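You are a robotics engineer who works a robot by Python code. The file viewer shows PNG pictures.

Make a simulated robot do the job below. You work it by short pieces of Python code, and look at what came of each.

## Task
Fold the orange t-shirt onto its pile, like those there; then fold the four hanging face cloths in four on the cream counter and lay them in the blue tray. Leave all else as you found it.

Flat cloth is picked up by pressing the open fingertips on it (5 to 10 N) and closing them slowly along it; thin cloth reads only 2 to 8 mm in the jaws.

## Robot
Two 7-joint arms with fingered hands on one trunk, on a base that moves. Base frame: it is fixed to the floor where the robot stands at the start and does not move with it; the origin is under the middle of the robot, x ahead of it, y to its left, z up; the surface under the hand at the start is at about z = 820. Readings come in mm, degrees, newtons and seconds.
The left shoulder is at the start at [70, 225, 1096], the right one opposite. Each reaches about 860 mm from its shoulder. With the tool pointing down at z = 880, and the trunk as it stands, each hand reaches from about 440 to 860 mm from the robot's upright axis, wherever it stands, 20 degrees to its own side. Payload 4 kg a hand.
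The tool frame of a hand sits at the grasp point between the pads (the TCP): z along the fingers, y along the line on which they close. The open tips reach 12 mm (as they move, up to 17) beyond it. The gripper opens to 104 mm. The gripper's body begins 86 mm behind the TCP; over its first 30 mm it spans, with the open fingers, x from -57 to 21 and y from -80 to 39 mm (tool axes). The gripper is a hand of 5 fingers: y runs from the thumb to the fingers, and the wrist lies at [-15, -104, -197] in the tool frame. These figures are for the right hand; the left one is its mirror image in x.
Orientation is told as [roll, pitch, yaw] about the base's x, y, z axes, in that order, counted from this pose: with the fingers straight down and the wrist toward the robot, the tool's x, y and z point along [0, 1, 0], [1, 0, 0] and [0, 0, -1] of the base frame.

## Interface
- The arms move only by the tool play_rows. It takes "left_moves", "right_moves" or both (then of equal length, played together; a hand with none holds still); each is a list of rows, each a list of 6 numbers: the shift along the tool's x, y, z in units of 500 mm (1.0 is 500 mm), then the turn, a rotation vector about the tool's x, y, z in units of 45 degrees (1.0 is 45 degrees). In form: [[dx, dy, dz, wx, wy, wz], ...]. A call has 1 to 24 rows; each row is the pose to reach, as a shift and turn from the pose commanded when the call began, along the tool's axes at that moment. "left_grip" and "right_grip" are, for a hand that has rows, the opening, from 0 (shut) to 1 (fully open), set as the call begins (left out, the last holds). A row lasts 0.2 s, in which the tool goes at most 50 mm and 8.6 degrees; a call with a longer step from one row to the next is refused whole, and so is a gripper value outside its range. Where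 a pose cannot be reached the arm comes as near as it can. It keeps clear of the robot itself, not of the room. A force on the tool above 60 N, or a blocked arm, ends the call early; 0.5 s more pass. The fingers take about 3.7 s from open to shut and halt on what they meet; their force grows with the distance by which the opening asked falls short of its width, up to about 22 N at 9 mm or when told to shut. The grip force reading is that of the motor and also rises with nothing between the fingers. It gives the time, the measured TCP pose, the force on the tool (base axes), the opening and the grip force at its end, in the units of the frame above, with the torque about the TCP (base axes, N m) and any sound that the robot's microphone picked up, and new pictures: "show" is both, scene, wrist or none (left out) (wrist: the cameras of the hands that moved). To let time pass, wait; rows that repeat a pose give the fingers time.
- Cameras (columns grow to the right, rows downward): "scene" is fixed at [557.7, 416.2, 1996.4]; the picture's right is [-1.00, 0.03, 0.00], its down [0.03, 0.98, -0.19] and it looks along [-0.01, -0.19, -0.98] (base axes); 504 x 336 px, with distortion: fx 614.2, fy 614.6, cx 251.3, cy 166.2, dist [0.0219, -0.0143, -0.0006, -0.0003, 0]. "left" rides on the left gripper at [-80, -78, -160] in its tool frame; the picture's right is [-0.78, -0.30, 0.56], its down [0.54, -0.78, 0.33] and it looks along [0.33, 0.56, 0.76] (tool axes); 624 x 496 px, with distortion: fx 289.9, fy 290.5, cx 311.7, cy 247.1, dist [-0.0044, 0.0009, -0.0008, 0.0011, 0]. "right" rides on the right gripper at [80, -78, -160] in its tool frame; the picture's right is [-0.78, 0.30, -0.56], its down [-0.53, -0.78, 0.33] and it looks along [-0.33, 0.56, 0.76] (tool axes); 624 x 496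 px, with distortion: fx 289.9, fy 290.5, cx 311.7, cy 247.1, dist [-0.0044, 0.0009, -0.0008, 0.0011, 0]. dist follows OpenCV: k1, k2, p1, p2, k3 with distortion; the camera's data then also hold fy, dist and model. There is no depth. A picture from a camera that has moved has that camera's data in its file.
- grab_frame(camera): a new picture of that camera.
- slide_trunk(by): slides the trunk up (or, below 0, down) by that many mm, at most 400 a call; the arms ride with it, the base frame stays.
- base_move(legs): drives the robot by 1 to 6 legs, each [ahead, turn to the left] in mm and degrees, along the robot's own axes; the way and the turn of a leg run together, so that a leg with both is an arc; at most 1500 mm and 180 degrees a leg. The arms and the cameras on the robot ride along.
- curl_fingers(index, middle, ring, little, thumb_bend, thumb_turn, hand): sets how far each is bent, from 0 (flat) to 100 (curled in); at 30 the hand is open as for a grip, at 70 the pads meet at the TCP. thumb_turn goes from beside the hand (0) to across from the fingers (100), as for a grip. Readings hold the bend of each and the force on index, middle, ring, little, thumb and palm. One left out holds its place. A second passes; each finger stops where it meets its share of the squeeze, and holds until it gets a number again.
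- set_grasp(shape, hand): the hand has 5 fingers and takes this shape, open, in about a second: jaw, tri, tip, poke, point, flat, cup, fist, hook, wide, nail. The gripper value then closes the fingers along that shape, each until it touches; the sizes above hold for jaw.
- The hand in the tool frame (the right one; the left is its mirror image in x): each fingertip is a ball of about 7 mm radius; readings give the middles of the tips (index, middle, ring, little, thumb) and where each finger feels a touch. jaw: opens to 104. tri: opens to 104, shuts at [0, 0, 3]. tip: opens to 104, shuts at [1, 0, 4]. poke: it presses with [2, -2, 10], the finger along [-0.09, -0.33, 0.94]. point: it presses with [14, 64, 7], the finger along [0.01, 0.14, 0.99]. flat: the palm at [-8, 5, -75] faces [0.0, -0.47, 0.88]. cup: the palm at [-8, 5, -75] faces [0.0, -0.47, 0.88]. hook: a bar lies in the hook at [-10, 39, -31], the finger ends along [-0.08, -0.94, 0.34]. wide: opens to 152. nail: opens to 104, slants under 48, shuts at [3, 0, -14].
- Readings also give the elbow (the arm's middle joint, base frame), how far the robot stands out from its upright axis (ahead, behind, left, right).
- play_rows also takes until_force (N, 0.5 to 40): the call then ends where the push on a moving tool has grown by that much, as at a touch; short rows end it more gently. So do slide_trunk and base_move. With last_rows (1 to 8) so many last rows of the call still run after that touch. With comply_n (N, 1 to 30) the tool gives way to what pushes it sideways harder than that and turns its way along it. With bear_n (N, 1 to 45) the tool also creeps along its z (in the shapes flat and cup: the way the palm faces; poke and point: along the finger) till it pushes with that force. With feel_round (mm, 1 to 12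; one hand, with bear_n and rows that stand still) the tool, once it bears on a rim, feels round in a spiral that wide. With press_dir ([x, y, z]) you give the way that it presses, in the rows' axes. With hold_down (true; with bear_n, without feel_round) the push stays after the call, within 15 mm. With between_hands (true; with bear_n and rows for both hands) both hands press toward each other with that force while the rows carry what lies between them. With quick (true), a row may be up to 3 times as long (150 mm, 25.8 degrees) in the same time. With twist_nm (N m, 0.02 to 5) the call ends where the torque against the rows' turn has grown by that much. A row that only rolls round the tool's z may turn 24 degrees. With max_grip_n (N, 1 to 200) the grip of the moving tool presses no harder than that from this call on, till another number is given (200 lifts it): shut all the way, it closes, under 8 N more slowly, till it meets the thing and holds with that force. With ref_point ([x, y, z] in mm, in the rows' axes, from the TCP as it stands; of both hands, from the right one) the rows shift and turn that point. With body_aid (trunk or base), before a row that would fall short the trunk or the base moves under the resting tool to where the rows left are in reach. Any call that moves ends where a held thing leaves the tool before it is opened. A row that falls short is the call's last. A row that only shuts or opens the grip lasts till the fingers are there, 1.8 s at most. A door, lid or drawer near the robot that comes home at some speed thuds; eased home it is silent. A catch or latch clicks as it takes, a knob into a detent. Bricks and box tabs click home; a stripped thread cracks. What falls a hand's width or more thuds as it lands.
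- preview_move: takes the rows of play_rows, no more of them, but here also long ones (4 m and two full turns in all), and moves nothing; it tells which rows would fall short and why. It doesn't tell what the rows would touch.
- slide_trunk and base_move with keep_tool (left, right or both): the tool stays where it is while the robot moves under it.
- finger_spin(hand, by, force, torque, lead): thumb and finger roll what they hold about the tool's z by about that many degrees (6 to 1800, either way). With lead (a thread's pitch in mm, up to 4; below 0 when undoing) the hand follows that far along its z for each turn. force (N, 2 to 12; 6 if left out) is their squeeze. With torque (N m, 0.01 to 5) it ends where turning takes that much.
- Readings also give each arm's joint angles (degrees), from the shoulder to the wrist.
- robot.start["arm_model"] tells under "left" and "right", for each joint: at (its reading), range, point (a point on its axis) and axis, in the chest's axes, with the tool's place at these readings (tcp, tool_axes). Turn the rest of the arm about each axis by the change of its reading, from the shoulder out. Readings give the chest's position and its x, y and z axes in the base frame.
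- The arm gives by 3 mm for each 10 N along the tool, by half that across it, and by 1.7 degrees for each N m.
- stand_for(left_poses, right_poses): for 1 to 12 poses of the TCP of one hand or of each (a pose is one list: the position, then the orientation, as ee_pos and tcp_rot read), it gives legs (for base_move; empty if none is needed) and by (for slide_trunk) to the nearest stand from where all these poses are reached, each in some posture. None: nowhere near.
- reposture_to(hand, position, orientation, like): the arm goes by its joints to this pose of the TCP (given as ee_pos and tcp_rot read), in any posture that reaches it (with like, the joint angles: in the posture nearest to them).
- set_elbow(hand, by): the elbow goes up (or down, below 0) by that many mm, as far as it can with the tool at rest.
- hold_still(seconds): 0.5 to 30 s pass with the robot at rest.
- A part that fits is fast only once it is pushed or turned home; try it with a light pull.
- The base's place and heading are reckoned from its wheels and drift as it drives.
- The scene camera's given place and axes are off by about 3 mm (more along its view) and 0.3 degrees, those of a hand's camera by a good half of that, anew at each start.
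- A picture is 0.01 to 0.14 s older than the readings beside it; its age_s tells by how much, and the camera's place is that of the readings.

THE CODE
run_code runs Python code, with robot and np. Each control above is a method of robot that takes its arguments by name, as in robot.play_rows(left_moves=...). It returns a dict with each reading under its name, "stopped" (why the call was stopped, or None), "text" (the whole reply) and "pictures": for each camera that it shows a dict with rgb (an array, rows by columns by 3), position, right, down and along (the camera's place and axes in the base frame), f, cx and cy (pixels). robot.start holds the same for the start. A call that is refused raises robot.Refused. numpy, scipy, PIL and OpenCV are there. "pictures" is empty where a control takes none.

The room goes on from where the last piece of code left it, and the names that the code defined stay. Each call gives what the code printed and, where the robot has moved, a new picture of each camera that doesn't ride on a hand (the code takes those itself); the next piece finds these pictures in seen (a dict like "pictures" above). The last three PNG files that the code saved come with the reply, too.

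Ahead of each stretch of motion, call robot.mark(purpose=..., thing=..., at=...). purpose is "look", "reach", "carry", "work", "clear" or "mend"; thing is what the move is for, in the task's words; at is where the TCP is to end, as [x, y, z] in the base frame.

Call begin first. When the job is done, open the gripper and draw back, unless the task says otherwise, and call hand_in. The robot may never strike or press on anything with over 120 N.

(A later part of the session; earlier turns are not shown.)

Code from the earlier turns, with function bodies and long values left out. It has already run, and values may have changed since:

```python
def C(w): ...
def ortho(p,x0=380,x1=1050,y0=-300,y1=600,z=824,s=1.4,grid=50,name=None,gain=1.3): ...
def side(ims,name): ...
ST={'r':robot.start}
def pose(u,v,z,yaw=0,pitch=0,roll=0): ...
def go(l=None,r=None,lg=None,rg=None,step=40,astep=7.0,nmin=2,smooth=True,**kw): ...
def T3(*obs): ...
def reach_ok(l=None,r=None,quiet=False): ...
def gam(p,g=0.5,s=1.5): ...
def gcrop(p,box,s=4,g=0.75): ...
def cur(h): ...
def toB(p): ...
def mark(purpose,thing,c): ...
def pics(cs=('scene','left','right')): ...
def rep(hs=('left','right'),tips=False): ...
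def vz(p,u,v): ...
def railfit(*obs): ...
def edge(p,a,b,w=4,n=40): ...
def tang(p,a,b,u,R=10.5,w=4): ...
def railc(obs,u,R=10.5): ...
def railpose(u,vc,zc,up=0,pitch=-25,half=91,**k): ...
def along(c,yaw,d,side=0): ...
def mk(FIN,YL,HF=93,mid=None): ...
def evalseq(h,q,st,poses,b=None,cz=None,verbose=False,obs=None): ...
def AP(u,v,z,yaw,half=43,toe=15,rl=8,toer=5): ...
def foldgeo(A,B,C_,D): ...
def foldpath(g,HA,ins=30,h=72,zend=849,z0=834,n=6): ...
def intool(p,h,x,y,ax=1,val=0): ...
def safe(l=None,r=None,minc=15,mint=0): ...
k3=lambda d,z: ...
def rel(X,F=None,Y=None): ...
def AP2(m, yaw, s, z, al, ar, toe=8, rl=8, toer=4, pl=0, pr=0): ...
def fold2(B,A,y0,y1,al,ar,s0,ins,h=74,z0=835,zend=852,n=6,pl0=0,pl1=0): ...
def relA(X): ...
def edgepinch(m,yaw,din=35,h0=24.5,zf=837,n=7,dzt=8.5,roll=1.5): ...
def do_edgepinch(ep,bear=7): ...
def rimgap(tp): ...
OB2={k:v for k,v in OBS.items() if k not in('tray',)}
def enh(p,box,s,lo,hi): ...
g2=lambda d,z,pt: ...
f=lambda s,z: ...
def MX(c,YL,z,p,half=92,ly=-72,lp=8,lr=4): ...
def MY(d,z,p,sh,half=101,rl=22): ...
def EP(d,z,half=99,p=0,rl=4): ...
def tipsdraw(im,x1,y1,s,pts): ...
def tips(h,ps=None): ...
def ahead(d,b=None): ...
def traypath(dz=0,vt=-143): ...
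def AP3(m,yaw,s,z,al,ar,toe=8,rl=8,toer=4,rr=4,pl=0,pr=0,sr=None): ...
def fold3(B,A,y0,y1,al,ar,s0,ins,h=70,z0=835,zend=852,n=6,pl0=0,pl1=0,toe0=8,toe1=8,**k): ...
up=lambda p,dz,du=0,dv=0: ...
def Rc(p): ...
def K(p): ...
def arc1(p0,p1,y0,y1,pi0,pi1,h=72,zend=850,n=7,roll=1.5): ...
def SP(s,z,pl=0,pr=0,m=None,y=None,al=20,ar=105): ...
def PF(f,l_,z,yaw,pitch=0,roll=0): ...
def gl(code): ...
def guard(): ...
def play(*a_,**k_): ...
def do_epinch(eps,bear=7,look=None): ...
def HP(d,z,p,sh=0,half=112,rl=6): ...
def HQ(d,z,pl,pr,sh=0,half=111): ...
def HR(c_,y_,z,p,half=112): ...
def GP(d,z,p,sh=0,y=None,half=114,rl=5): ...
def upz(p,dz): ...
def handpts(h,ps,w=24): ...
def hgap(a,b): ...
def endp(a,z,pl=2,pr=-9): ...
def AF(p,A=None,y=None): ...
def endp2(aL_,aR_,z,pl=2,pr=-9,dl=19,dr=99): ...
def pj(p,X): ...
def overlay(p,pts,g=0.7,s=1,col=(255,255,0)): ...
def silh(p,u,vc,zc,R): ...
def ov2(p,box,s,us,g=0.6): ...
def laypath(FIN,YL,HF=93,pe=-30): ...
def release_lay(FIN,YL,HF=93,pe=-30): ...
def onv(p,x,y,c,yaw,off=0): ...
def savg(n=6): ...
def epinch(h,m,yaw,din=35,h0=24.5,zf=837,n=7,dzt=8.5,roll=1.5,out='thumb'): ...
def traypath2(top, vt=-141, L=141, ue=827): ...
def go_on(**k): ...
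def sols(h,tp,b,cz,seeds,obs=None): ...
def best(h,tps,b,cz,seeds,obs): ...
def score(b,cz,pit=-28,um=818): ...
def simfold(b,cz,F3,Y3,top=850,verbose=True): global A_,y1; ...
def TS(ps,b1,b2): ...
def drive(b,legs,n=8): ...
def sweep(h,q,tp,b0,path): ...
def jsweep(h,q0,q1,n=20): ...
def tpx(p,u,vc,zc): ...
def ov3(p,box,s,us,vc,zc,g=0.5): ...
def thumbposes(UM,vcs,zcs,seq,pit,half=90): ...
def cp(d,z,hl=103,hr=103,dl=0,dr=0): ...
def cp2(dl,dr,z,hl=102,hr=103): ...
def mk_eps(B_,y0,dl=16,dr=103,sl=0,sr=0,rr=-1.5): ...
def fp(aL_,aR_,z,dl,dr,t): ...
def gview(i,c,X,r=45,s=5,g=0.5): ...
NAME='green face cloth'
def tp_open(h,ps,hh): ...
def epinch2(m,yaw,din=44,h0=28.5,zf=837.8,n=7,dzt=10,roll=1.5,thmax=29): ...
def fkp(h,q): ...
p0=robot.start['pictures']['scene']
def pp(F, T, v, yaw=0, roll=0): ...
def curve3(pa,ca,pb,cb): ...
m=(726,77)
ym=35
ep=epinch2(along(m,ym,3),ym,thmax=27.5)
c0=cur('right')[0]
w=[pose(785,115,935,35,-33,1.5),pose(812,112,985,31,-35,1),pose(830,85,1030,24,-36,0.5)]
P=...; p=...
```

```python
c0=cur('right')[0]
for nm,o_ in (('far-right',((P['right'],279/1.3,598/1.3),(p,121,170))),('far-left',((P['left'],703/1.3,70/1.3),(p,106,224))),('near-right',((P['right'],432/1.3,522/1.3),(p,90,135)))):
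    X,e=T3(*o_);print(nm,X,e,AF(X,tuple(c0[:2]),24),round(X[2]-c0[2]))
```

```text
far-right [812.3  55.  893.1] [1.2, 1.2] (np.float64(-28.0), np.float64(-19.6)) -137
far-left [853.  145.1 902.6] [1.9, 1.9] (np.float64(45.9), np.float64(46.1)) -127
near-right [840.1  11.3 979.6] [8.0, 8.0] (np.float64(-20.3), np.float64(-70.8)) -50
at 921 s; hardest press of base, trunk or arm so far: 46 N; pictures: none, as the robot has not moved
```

```python
w=[pose(858,35,1085,16,-38),pose(900,-95,1098,8,-42),pose(940,-146,1070,6,-44),pose(952,-149,1030,6,-45),pose(978,-150,1002,6,-46)]
lay=[pose(976,-150,986,5,-45),pose(955,-148,972,3,-42),pose(922,-145,951,1,-38),pose(888,-142,923,-2,-32),pose(862,-140,898,-4,-26)]
o,Q=evalseq('right',ST['r']['right_joint angles'],cur('right'),w+lay,verbose=True,obs=OB2);print([rimgap(x) for x in lay])
if reach_ok(None,w+lay) and min(x[2] for x in o)>8:
    mark('carry',NAME,lay[-1])
    go(r=w,step=40)
    rep(['right'])
    P=pics();p=savg()
    gam(P['right'],0.55,1.8).save('w.png')
    ortho(p,660,1030,-280,20,865,s=2.6,gain=1.9,grid=50,name='o.png')
```

```text
r [ 858.   35. 1085.] (0, 24, 49, 'torso') [7, 17, 2, 120, -26, -65, 38] [ 528. -259. 1011.]
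   r [ 900.  -95. 1098.] (0, 19, 55, 'torso') [-6, 24, 19, 125, -20, -60, 41] [ 515. -341. 1022.]
   r [ 940. -146. 1070.] (0, 21, 20, 'fan') [-11, 25, 26, 117, -20, -48, 45] [ 505. -366. 1029.]
   r [ 952. -149. 1030.] (0, 29, 20, 'fan') [-11, 22, 26, 110, -26, -39, 49] [ 491. -353. 1020.]
   r [ 978. -150. 1002.] (0, 39, 14, 'fan') [-7, 20, 26, 101, -30, -31, 51] [ 498. -335. 1015.]
   r [ 976. -150.  986.] (0, 42, 18, 'fan') [-7, 19, 27, 99, -32, -30, 52] [ 492. -326. 1011.]
   r [ 955. -148.  972.] (0, 39, 29, 'fan') [-8, 16, 26, 102, -33, -35, 51] [ 476. -322. 1006.]
   r [ 922. -145.  951.] (0, 35, 44, 'torso') [-10, 12, 25, 106, -34, -39, 50] [ 451. -316. 1001.]
   r [ 888. -142.  923.] (0, 31, 35, 'torso') [-11, 8, 23, 108, -34, -45, 49] [ 429. -306.  997.]
   r [ 862. -140.  898.] (0, 28, 29, 'torso') [-11, 5, 22, 108, -33, -50, 48] [ 416. -300.  996.]
[99, 91, 81, 59, 39]
t 923.4 stopped: None base [ 195.8 -153.2   50.9] chest z 1320.8 []
  right [ 977.  -150.4 1002.3] rpy [ -0.6 -45.8   6.4] F [-0.7  1.2  1.7] w 0.0 ff [0.0, 0.0, 0.0, 0.1, 0.0, 0.0] elb [ 497.3 -335.2 1016. ] q [-8, 21, 27, 101, -29, -31, 50]
at 925 s; hardest press of base, trunk or arm so far: 46 N; pictures: scene, w.png, o.png
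```

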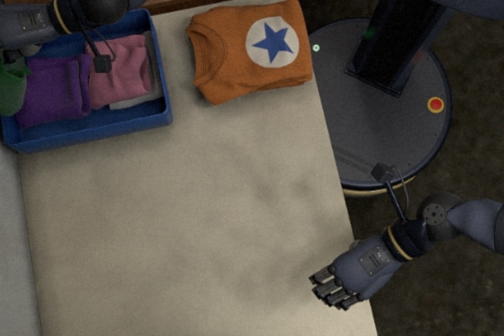

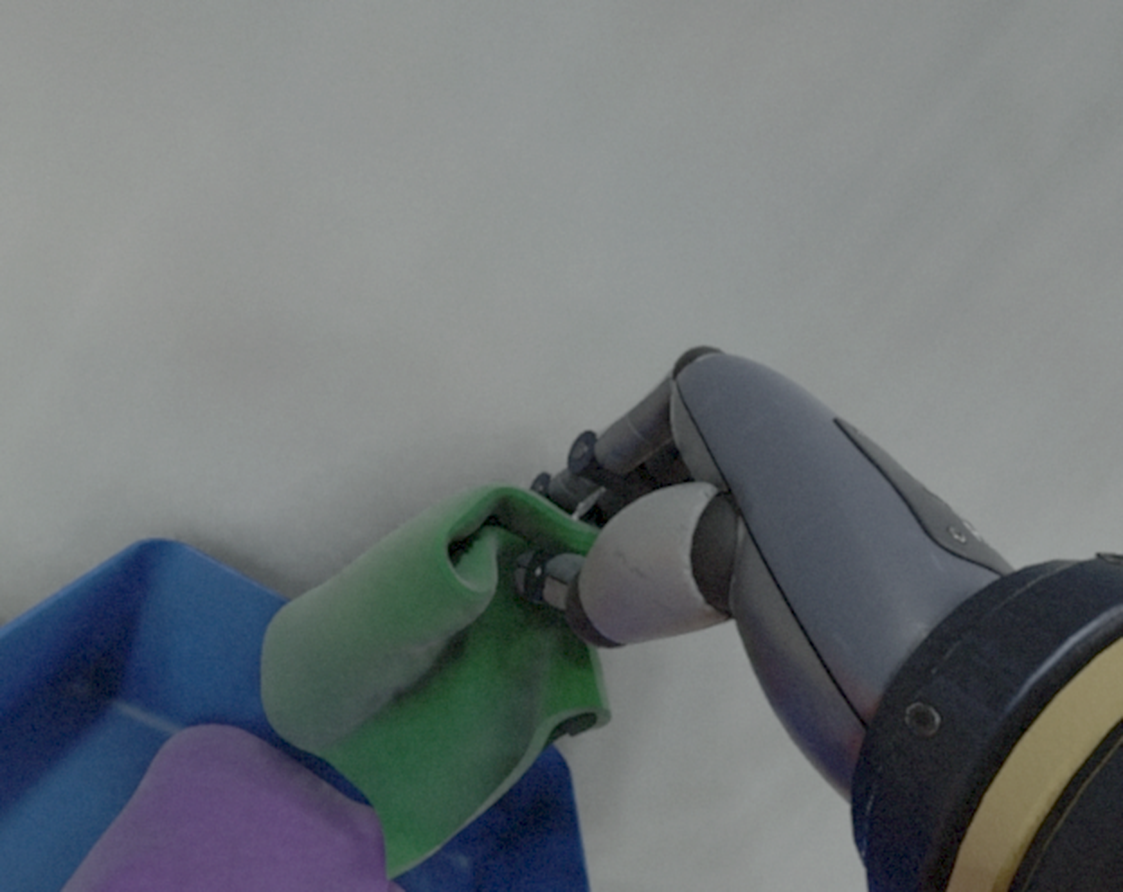

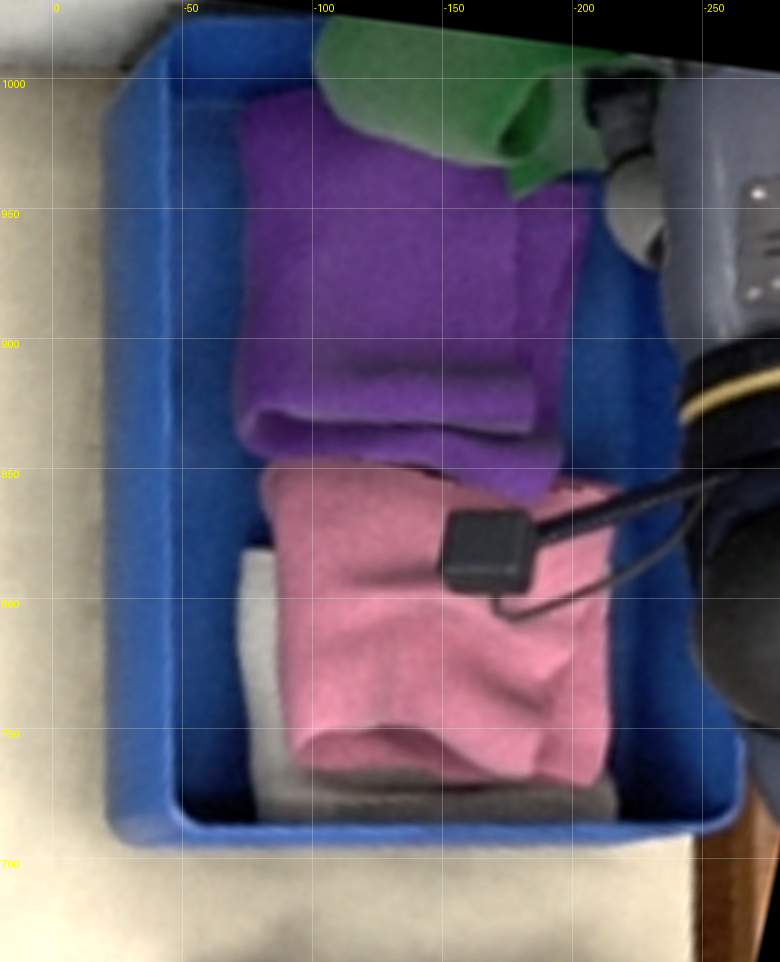

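```python
lay=[pose(976,-145,986,5,-45),pose(955,-142,972,3,-42),pose(922,-139,951,1,-38),pose(890,-137,924,-2,-32),pose(866,-136,900,-4,-26)]
go(r=lay,step=20)
rep(['right'],tips=True)
P=pics();p=savg()
gam(P['right'],0.55,1.8).save('w.png')
ortho(p,660,1030,-280,20,875,s=2.6,gain=1.9,grid=50,name='o.png')
```

```text
t 927.1 stopped: None base [ 195.8 -153.1   50.9] chest z 1321.1 []
  right [ 866.7 -135.2  900.5] rpy [  0.4 -25.9  -3.9] F [1.1 1.1 1.2] w 0.0 ff [0.0, 0.2, 0.1, 0.0, 0.1, 0.0] elb [ 442.8 -331.1 1005. ] q [-13, 13, 17, 108, -32, -55, 56]
    tips [[874.3, -128.9, 898.7], [873.0, -148.9, 896.8], [863.6, -162.3, 900.2], [859.6, -177.9, 910.4], [856.3, -136.2, 891.3]]
at 927 s; hardest press of base, trunk or arm so far: 46 N; pictures: scene, w.png, o.png
```

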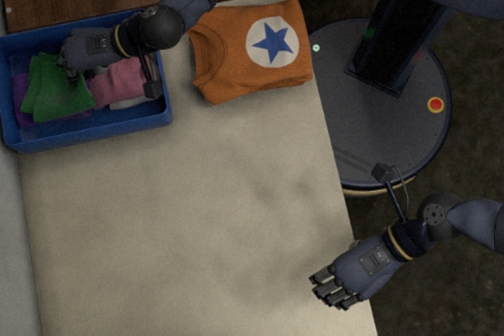

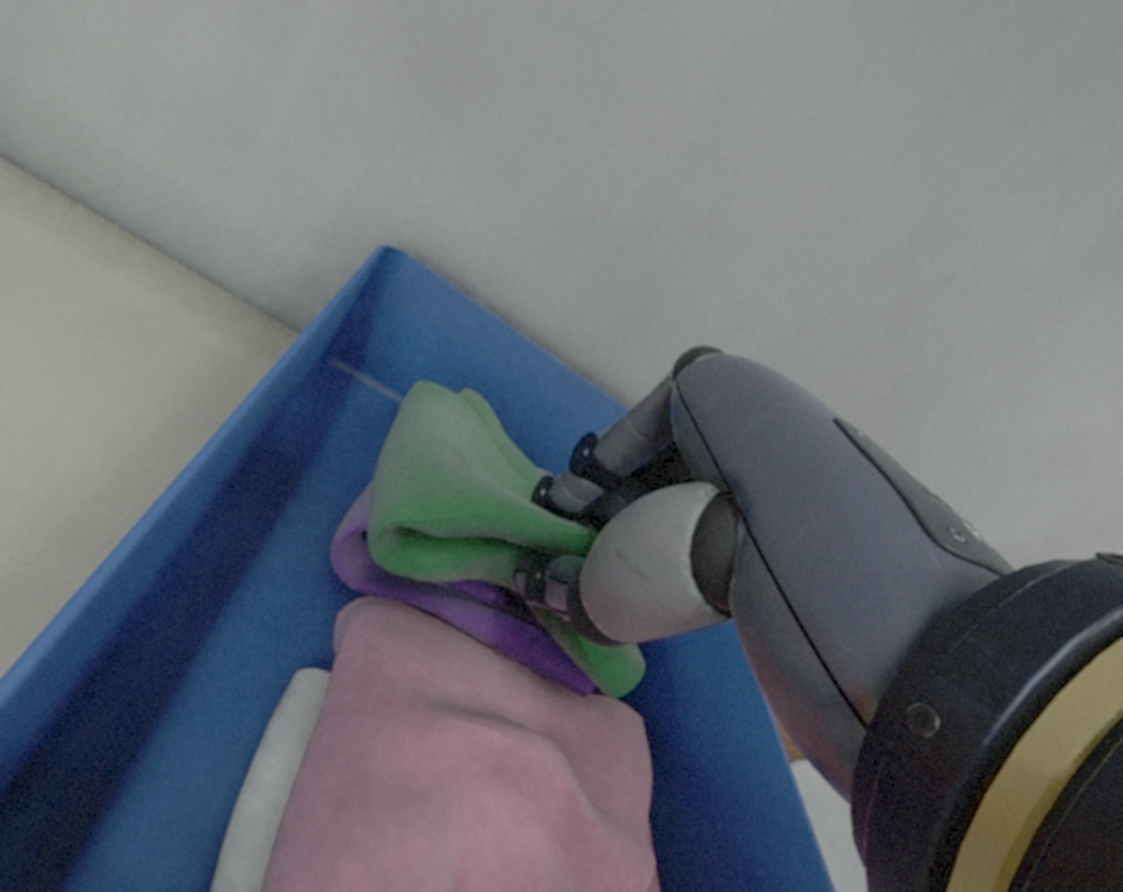

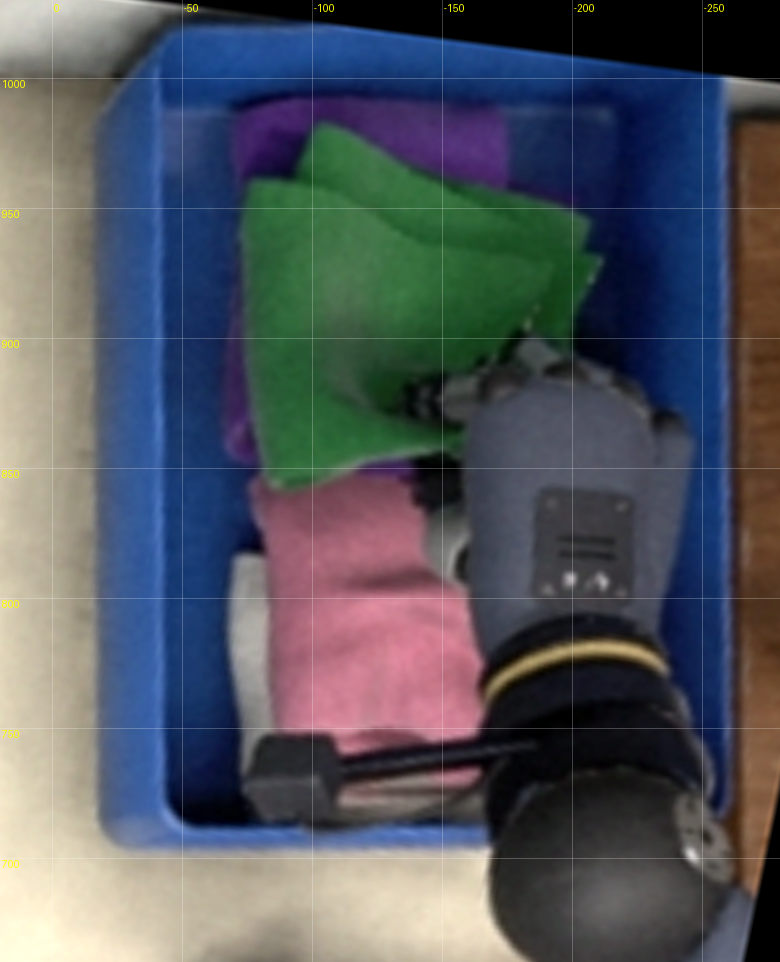

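```python
go(r=pose(853,-135,892,-4,-28),step=8)
mark('clear',NAME,pose(830,-130,950))
go(r=[pose(847,-135,892,-4,-22),pose(835,-134,895,-4,-11)],rg=0.38,nmin=7)
rep(['right'],tips=True)
P=pics();p=savg()
gam(P['right'],0.55,1.8).save('w.png')
ortho(p,660,1030,-280,20,875,s=2.6,gain=1.9,grid=50,name='o.png')
```

```text
t 930.4 stopped: None base [ 195.8 -153.2   50.9] chest z 1320.9 []
  right [ 835.3 -134.2  895.8] rpy [  0. -11.  -4.] F [ 1.1  0.3 -0.1] w 39.8 ff [0.1, 0.1, 0.0, 0.0, 0.0, 0.1] elb [ 467.6 -343.9 1012. ] q [-13, 18, 16, 113, -14, -71, 49]
    tips [[862.3, -129.6, 896.6], [861.7, -146.9, 896.9], [860.8, -163.4, 900.3], [859.6, -178.5, 913.0], [808.2, -131.6, 887.0]]
at 930 s; hardest press of base, trunk or arm so far: 46 N; pictures: scene, w.png, o.png
```

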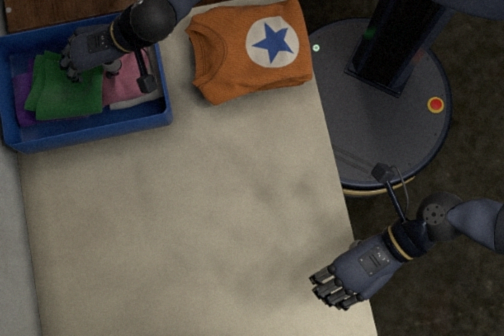

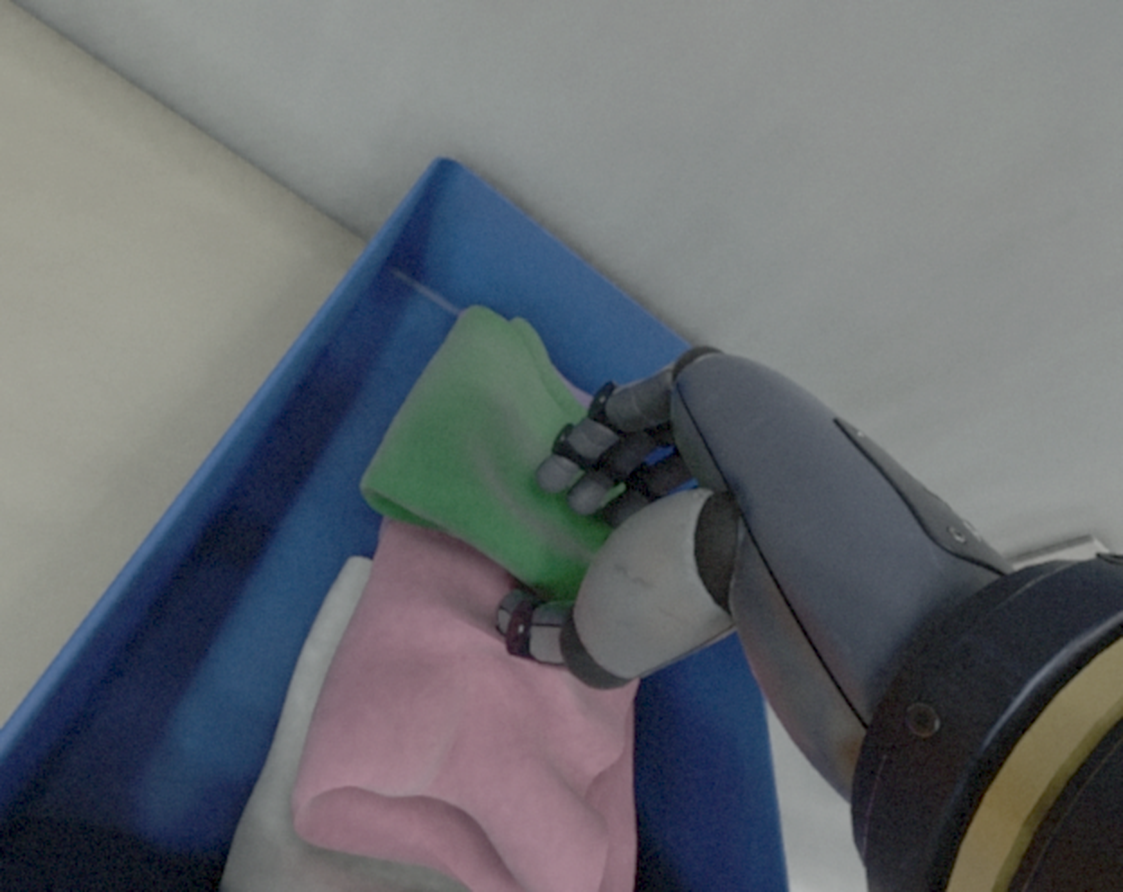

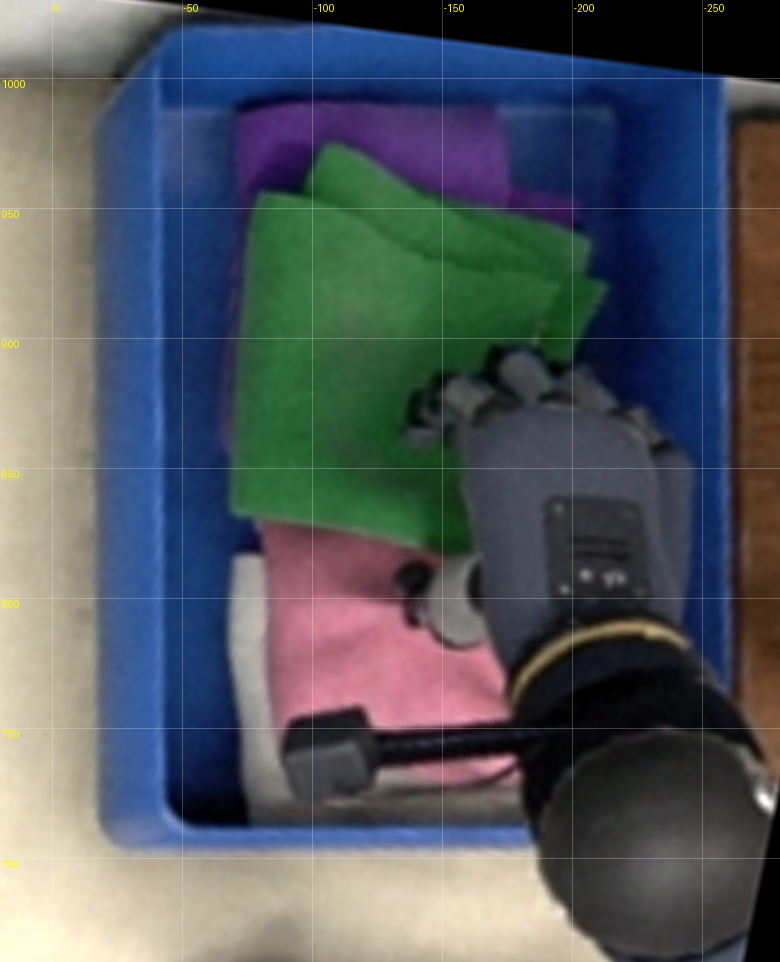

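```python
w=[pose(834,-133,925,-3,-10),pose(812,-115,975,2,-9)]
go_on(r=w,step=26)
rep(['right'],tips=True)
P=pics();p=savg()
gam(P['right'],0.55,1.8).save('w.png')
ortho(p,660,1030,-280,20,875,s=2.6,gain=1.9,grid=50,name='o.png')
```

```text
t 931.9 stopped: None base [ 195.8 -153.2   50.9] chest z 1320.8 []
  right [ 811.4 -114.6  974.6] rpy [-0.1 -9.3  2.1] F [ 1.1  0.3 -0.7] w 39.8 ff [0.1, 0.0, 0.0, 0.1, 0.0, 0.0] elb [ 494.4 -347.9 1019. ] q [-10, 22, 17, 126, -6, -86, 42]
    tips [[837.7, -107.2, 974.6], [838.9, -124.4, 974.9], [839.9, -140.9, 978.4], [840.7, -156.1, 991.1], [783.9, -114.9, 966.7]]
at 932 s; hardest press of base, trunk or arm so far: 46 N; pictures: scene, w.png, o.png
```

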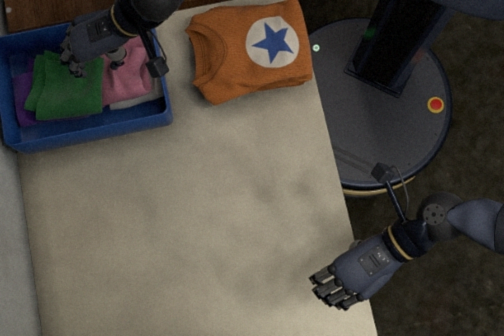

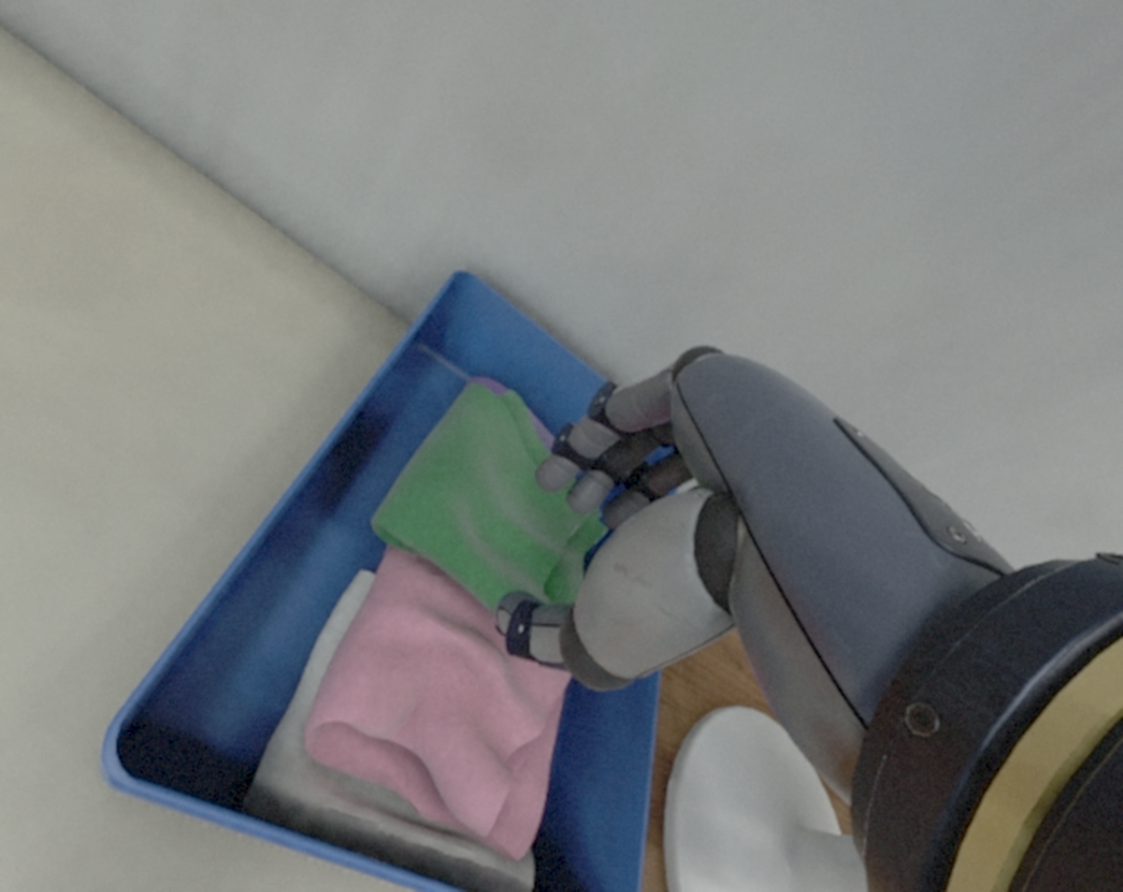

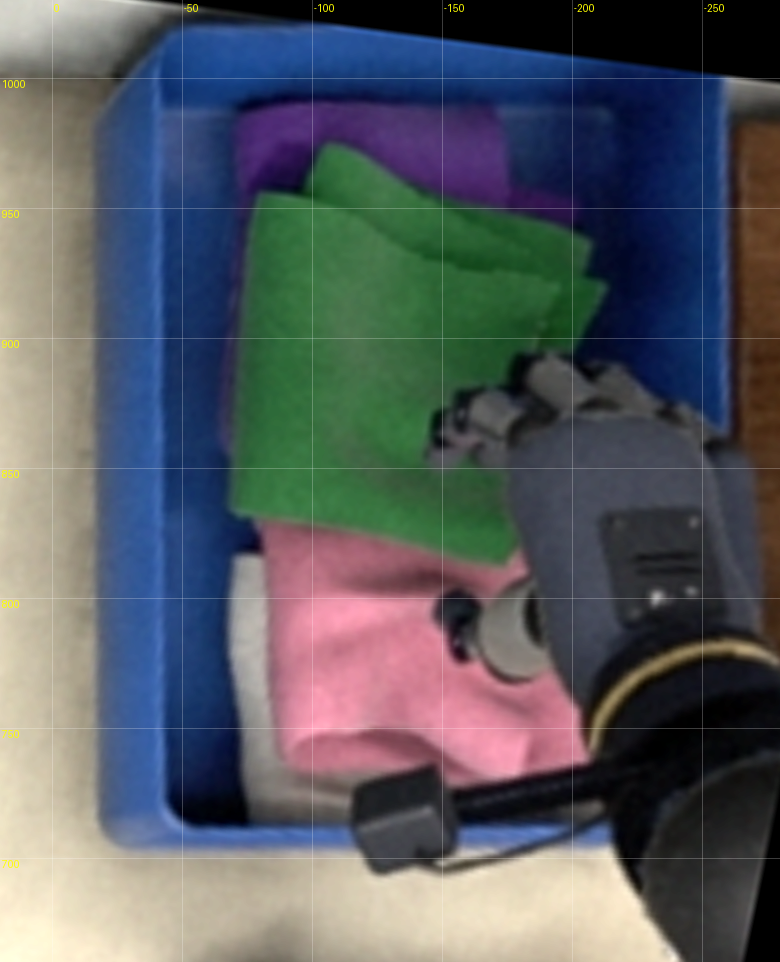

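```python
wr=[pose(770,-30,1005,14,-14),pose(710,70,1020,30,-22),pose(670,110,1025,38,-27)]
wl=[pose(497,315,975,27,-22,-4),pose(494,317,990,29,-23,-2),pose(490,318,1000,31,-24,0)]
ok=safe(wl,wr,minc=10,mint=-10);print(ok,hgap(wl[-1],wr[-1]))
if ok:
    mark('clear','face cloths in the blue tray',wr[-1])
    go(wl,wr,lg=0.9,rg=0.9,step=30,nmin=11)
    rep()
    P=pics();p=savg()
    side([ortho(p0,380,1030,-300,20,890,s=1.7,gain=1.7,grid=50),ortho(p,380,1030,-300,20,890,s=1.7,gain=1.7,grid=50)],'o2.png')
    side([gam(P['left'],0.6,1.3),gam(P['right'],0.6,1.3)],'w.png')
    gcrop(p,(0,0,330,160),4.5,0.6).save('z.png')
```

```text
left end q [90, 35, -126, 115, -2, -55, 111] elb [ 107.  370. 1308.] err 0 {}
right end q [0, 17, -21, 130, -23, -72, 38] elb [ 493. -282. 1002.] err 0 {}
True 84.16494278566859
t 934.6 stopped: None base [ 195.8 -153.1   50.9] chest z 1320.7 []
  left [ 489.5  318.4 1000.1] rpy [  0.1 -23.8  31. ] F [ 0.9  0.5 -0.4] w 94.9 ff [0.0, 0.0, 0.0, 0.0, 0.1, 0.0] elb [ 105.5  373.2 1305. ] q [89, 35, -125, 115, -2, -56, 110]
  right [ 671.4  110.3 1025.1] rpy [  0.  -26.9  37.7] F [-0.7  0.   0.6] w 95.9 ff [0.0, 0.0, 0.1, 0.0, 0.0, 0.0] elb [ 492.2 -280.7 1002. ] q [-1, 16, -20, 130, -23, -72, 38]
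at 935 s; hardest press of base, trunk or arm so far: 46 N; pictures: scene, o2.png, w.png, z.png
```

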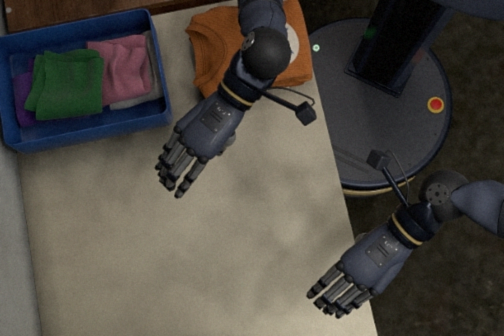

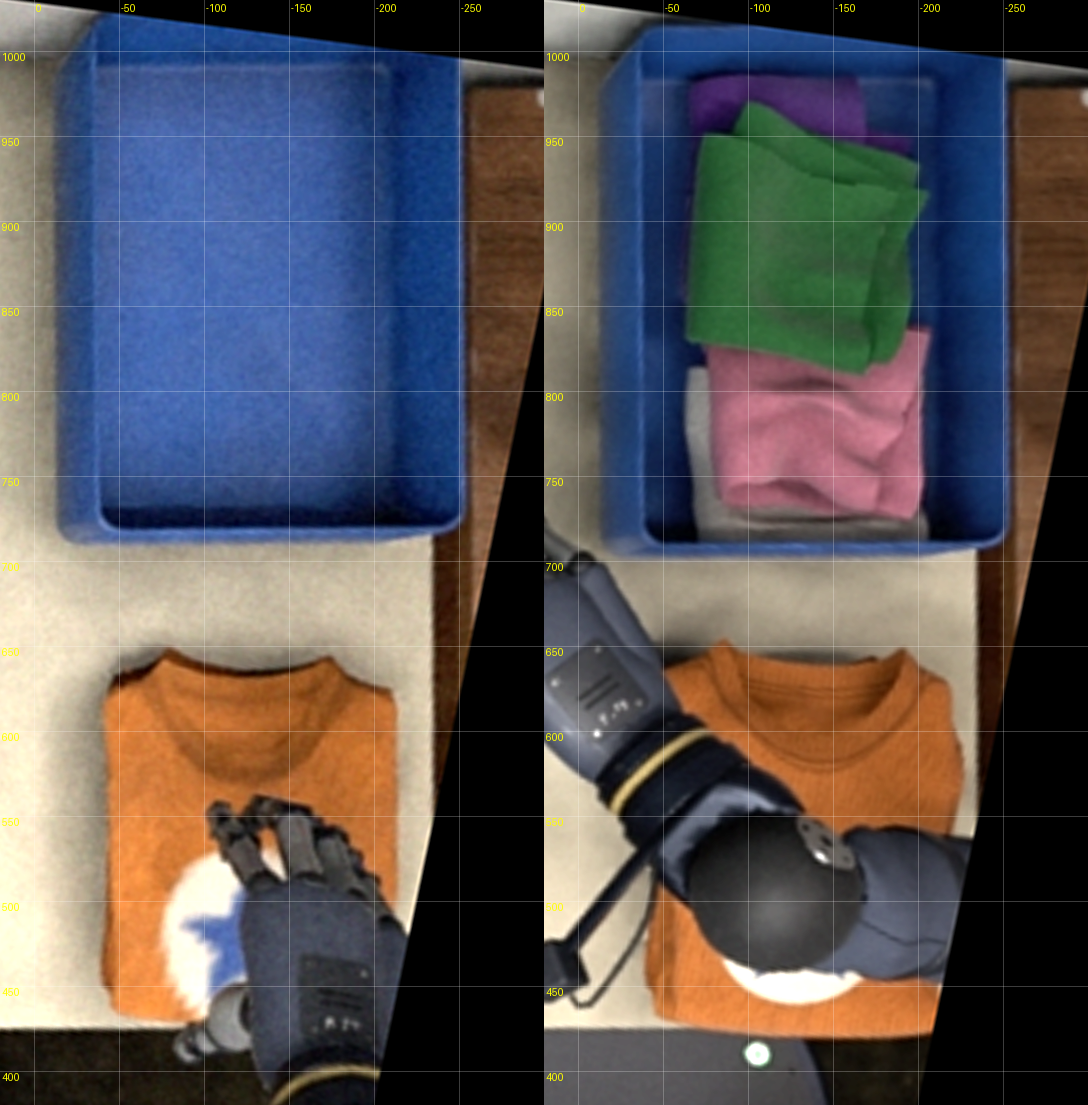

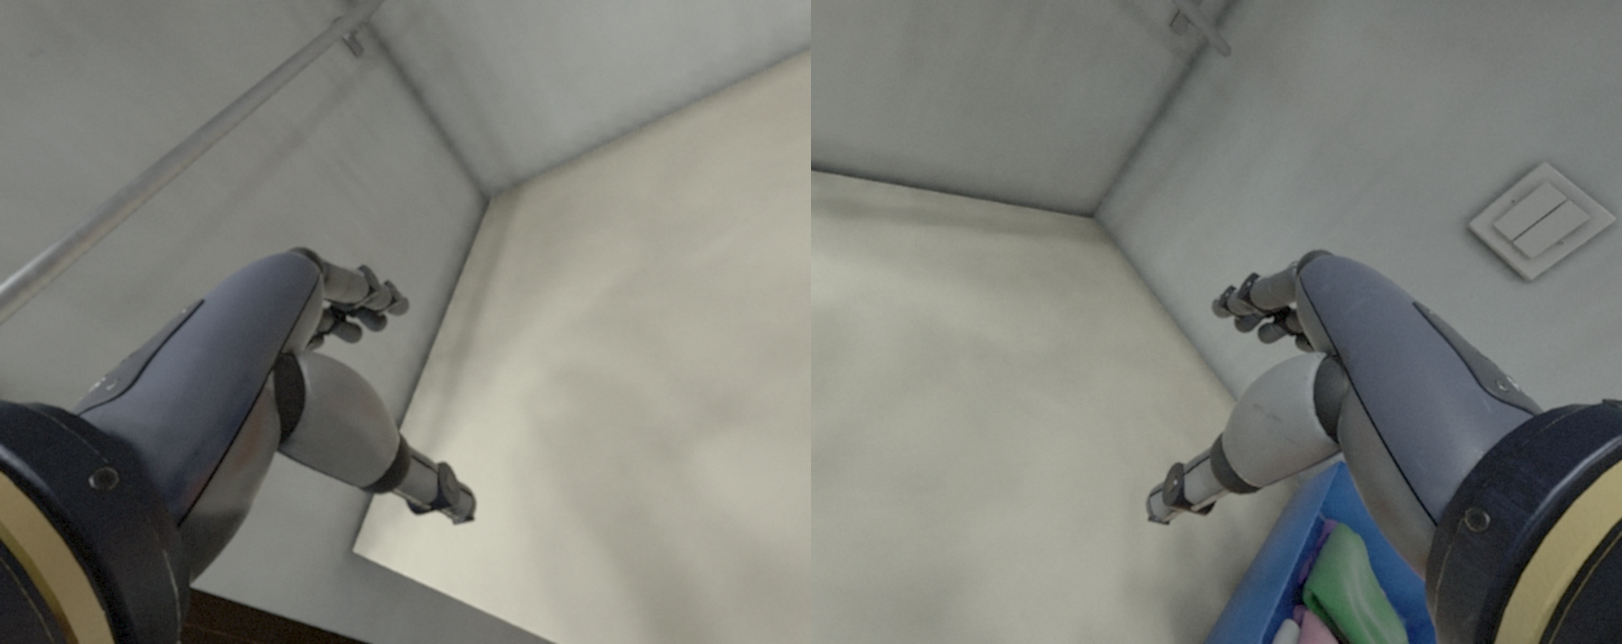

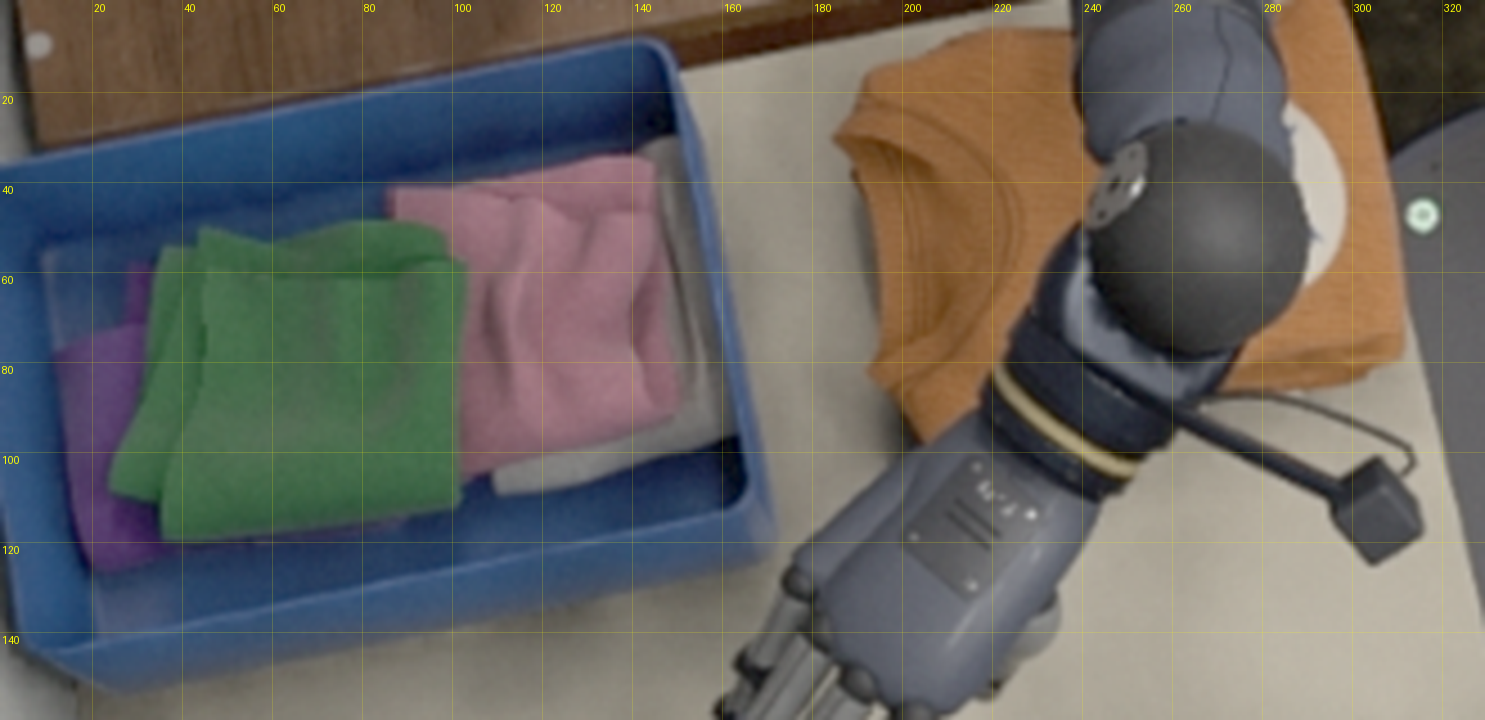

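Request:
hand_in()

```text
Handed in.
```

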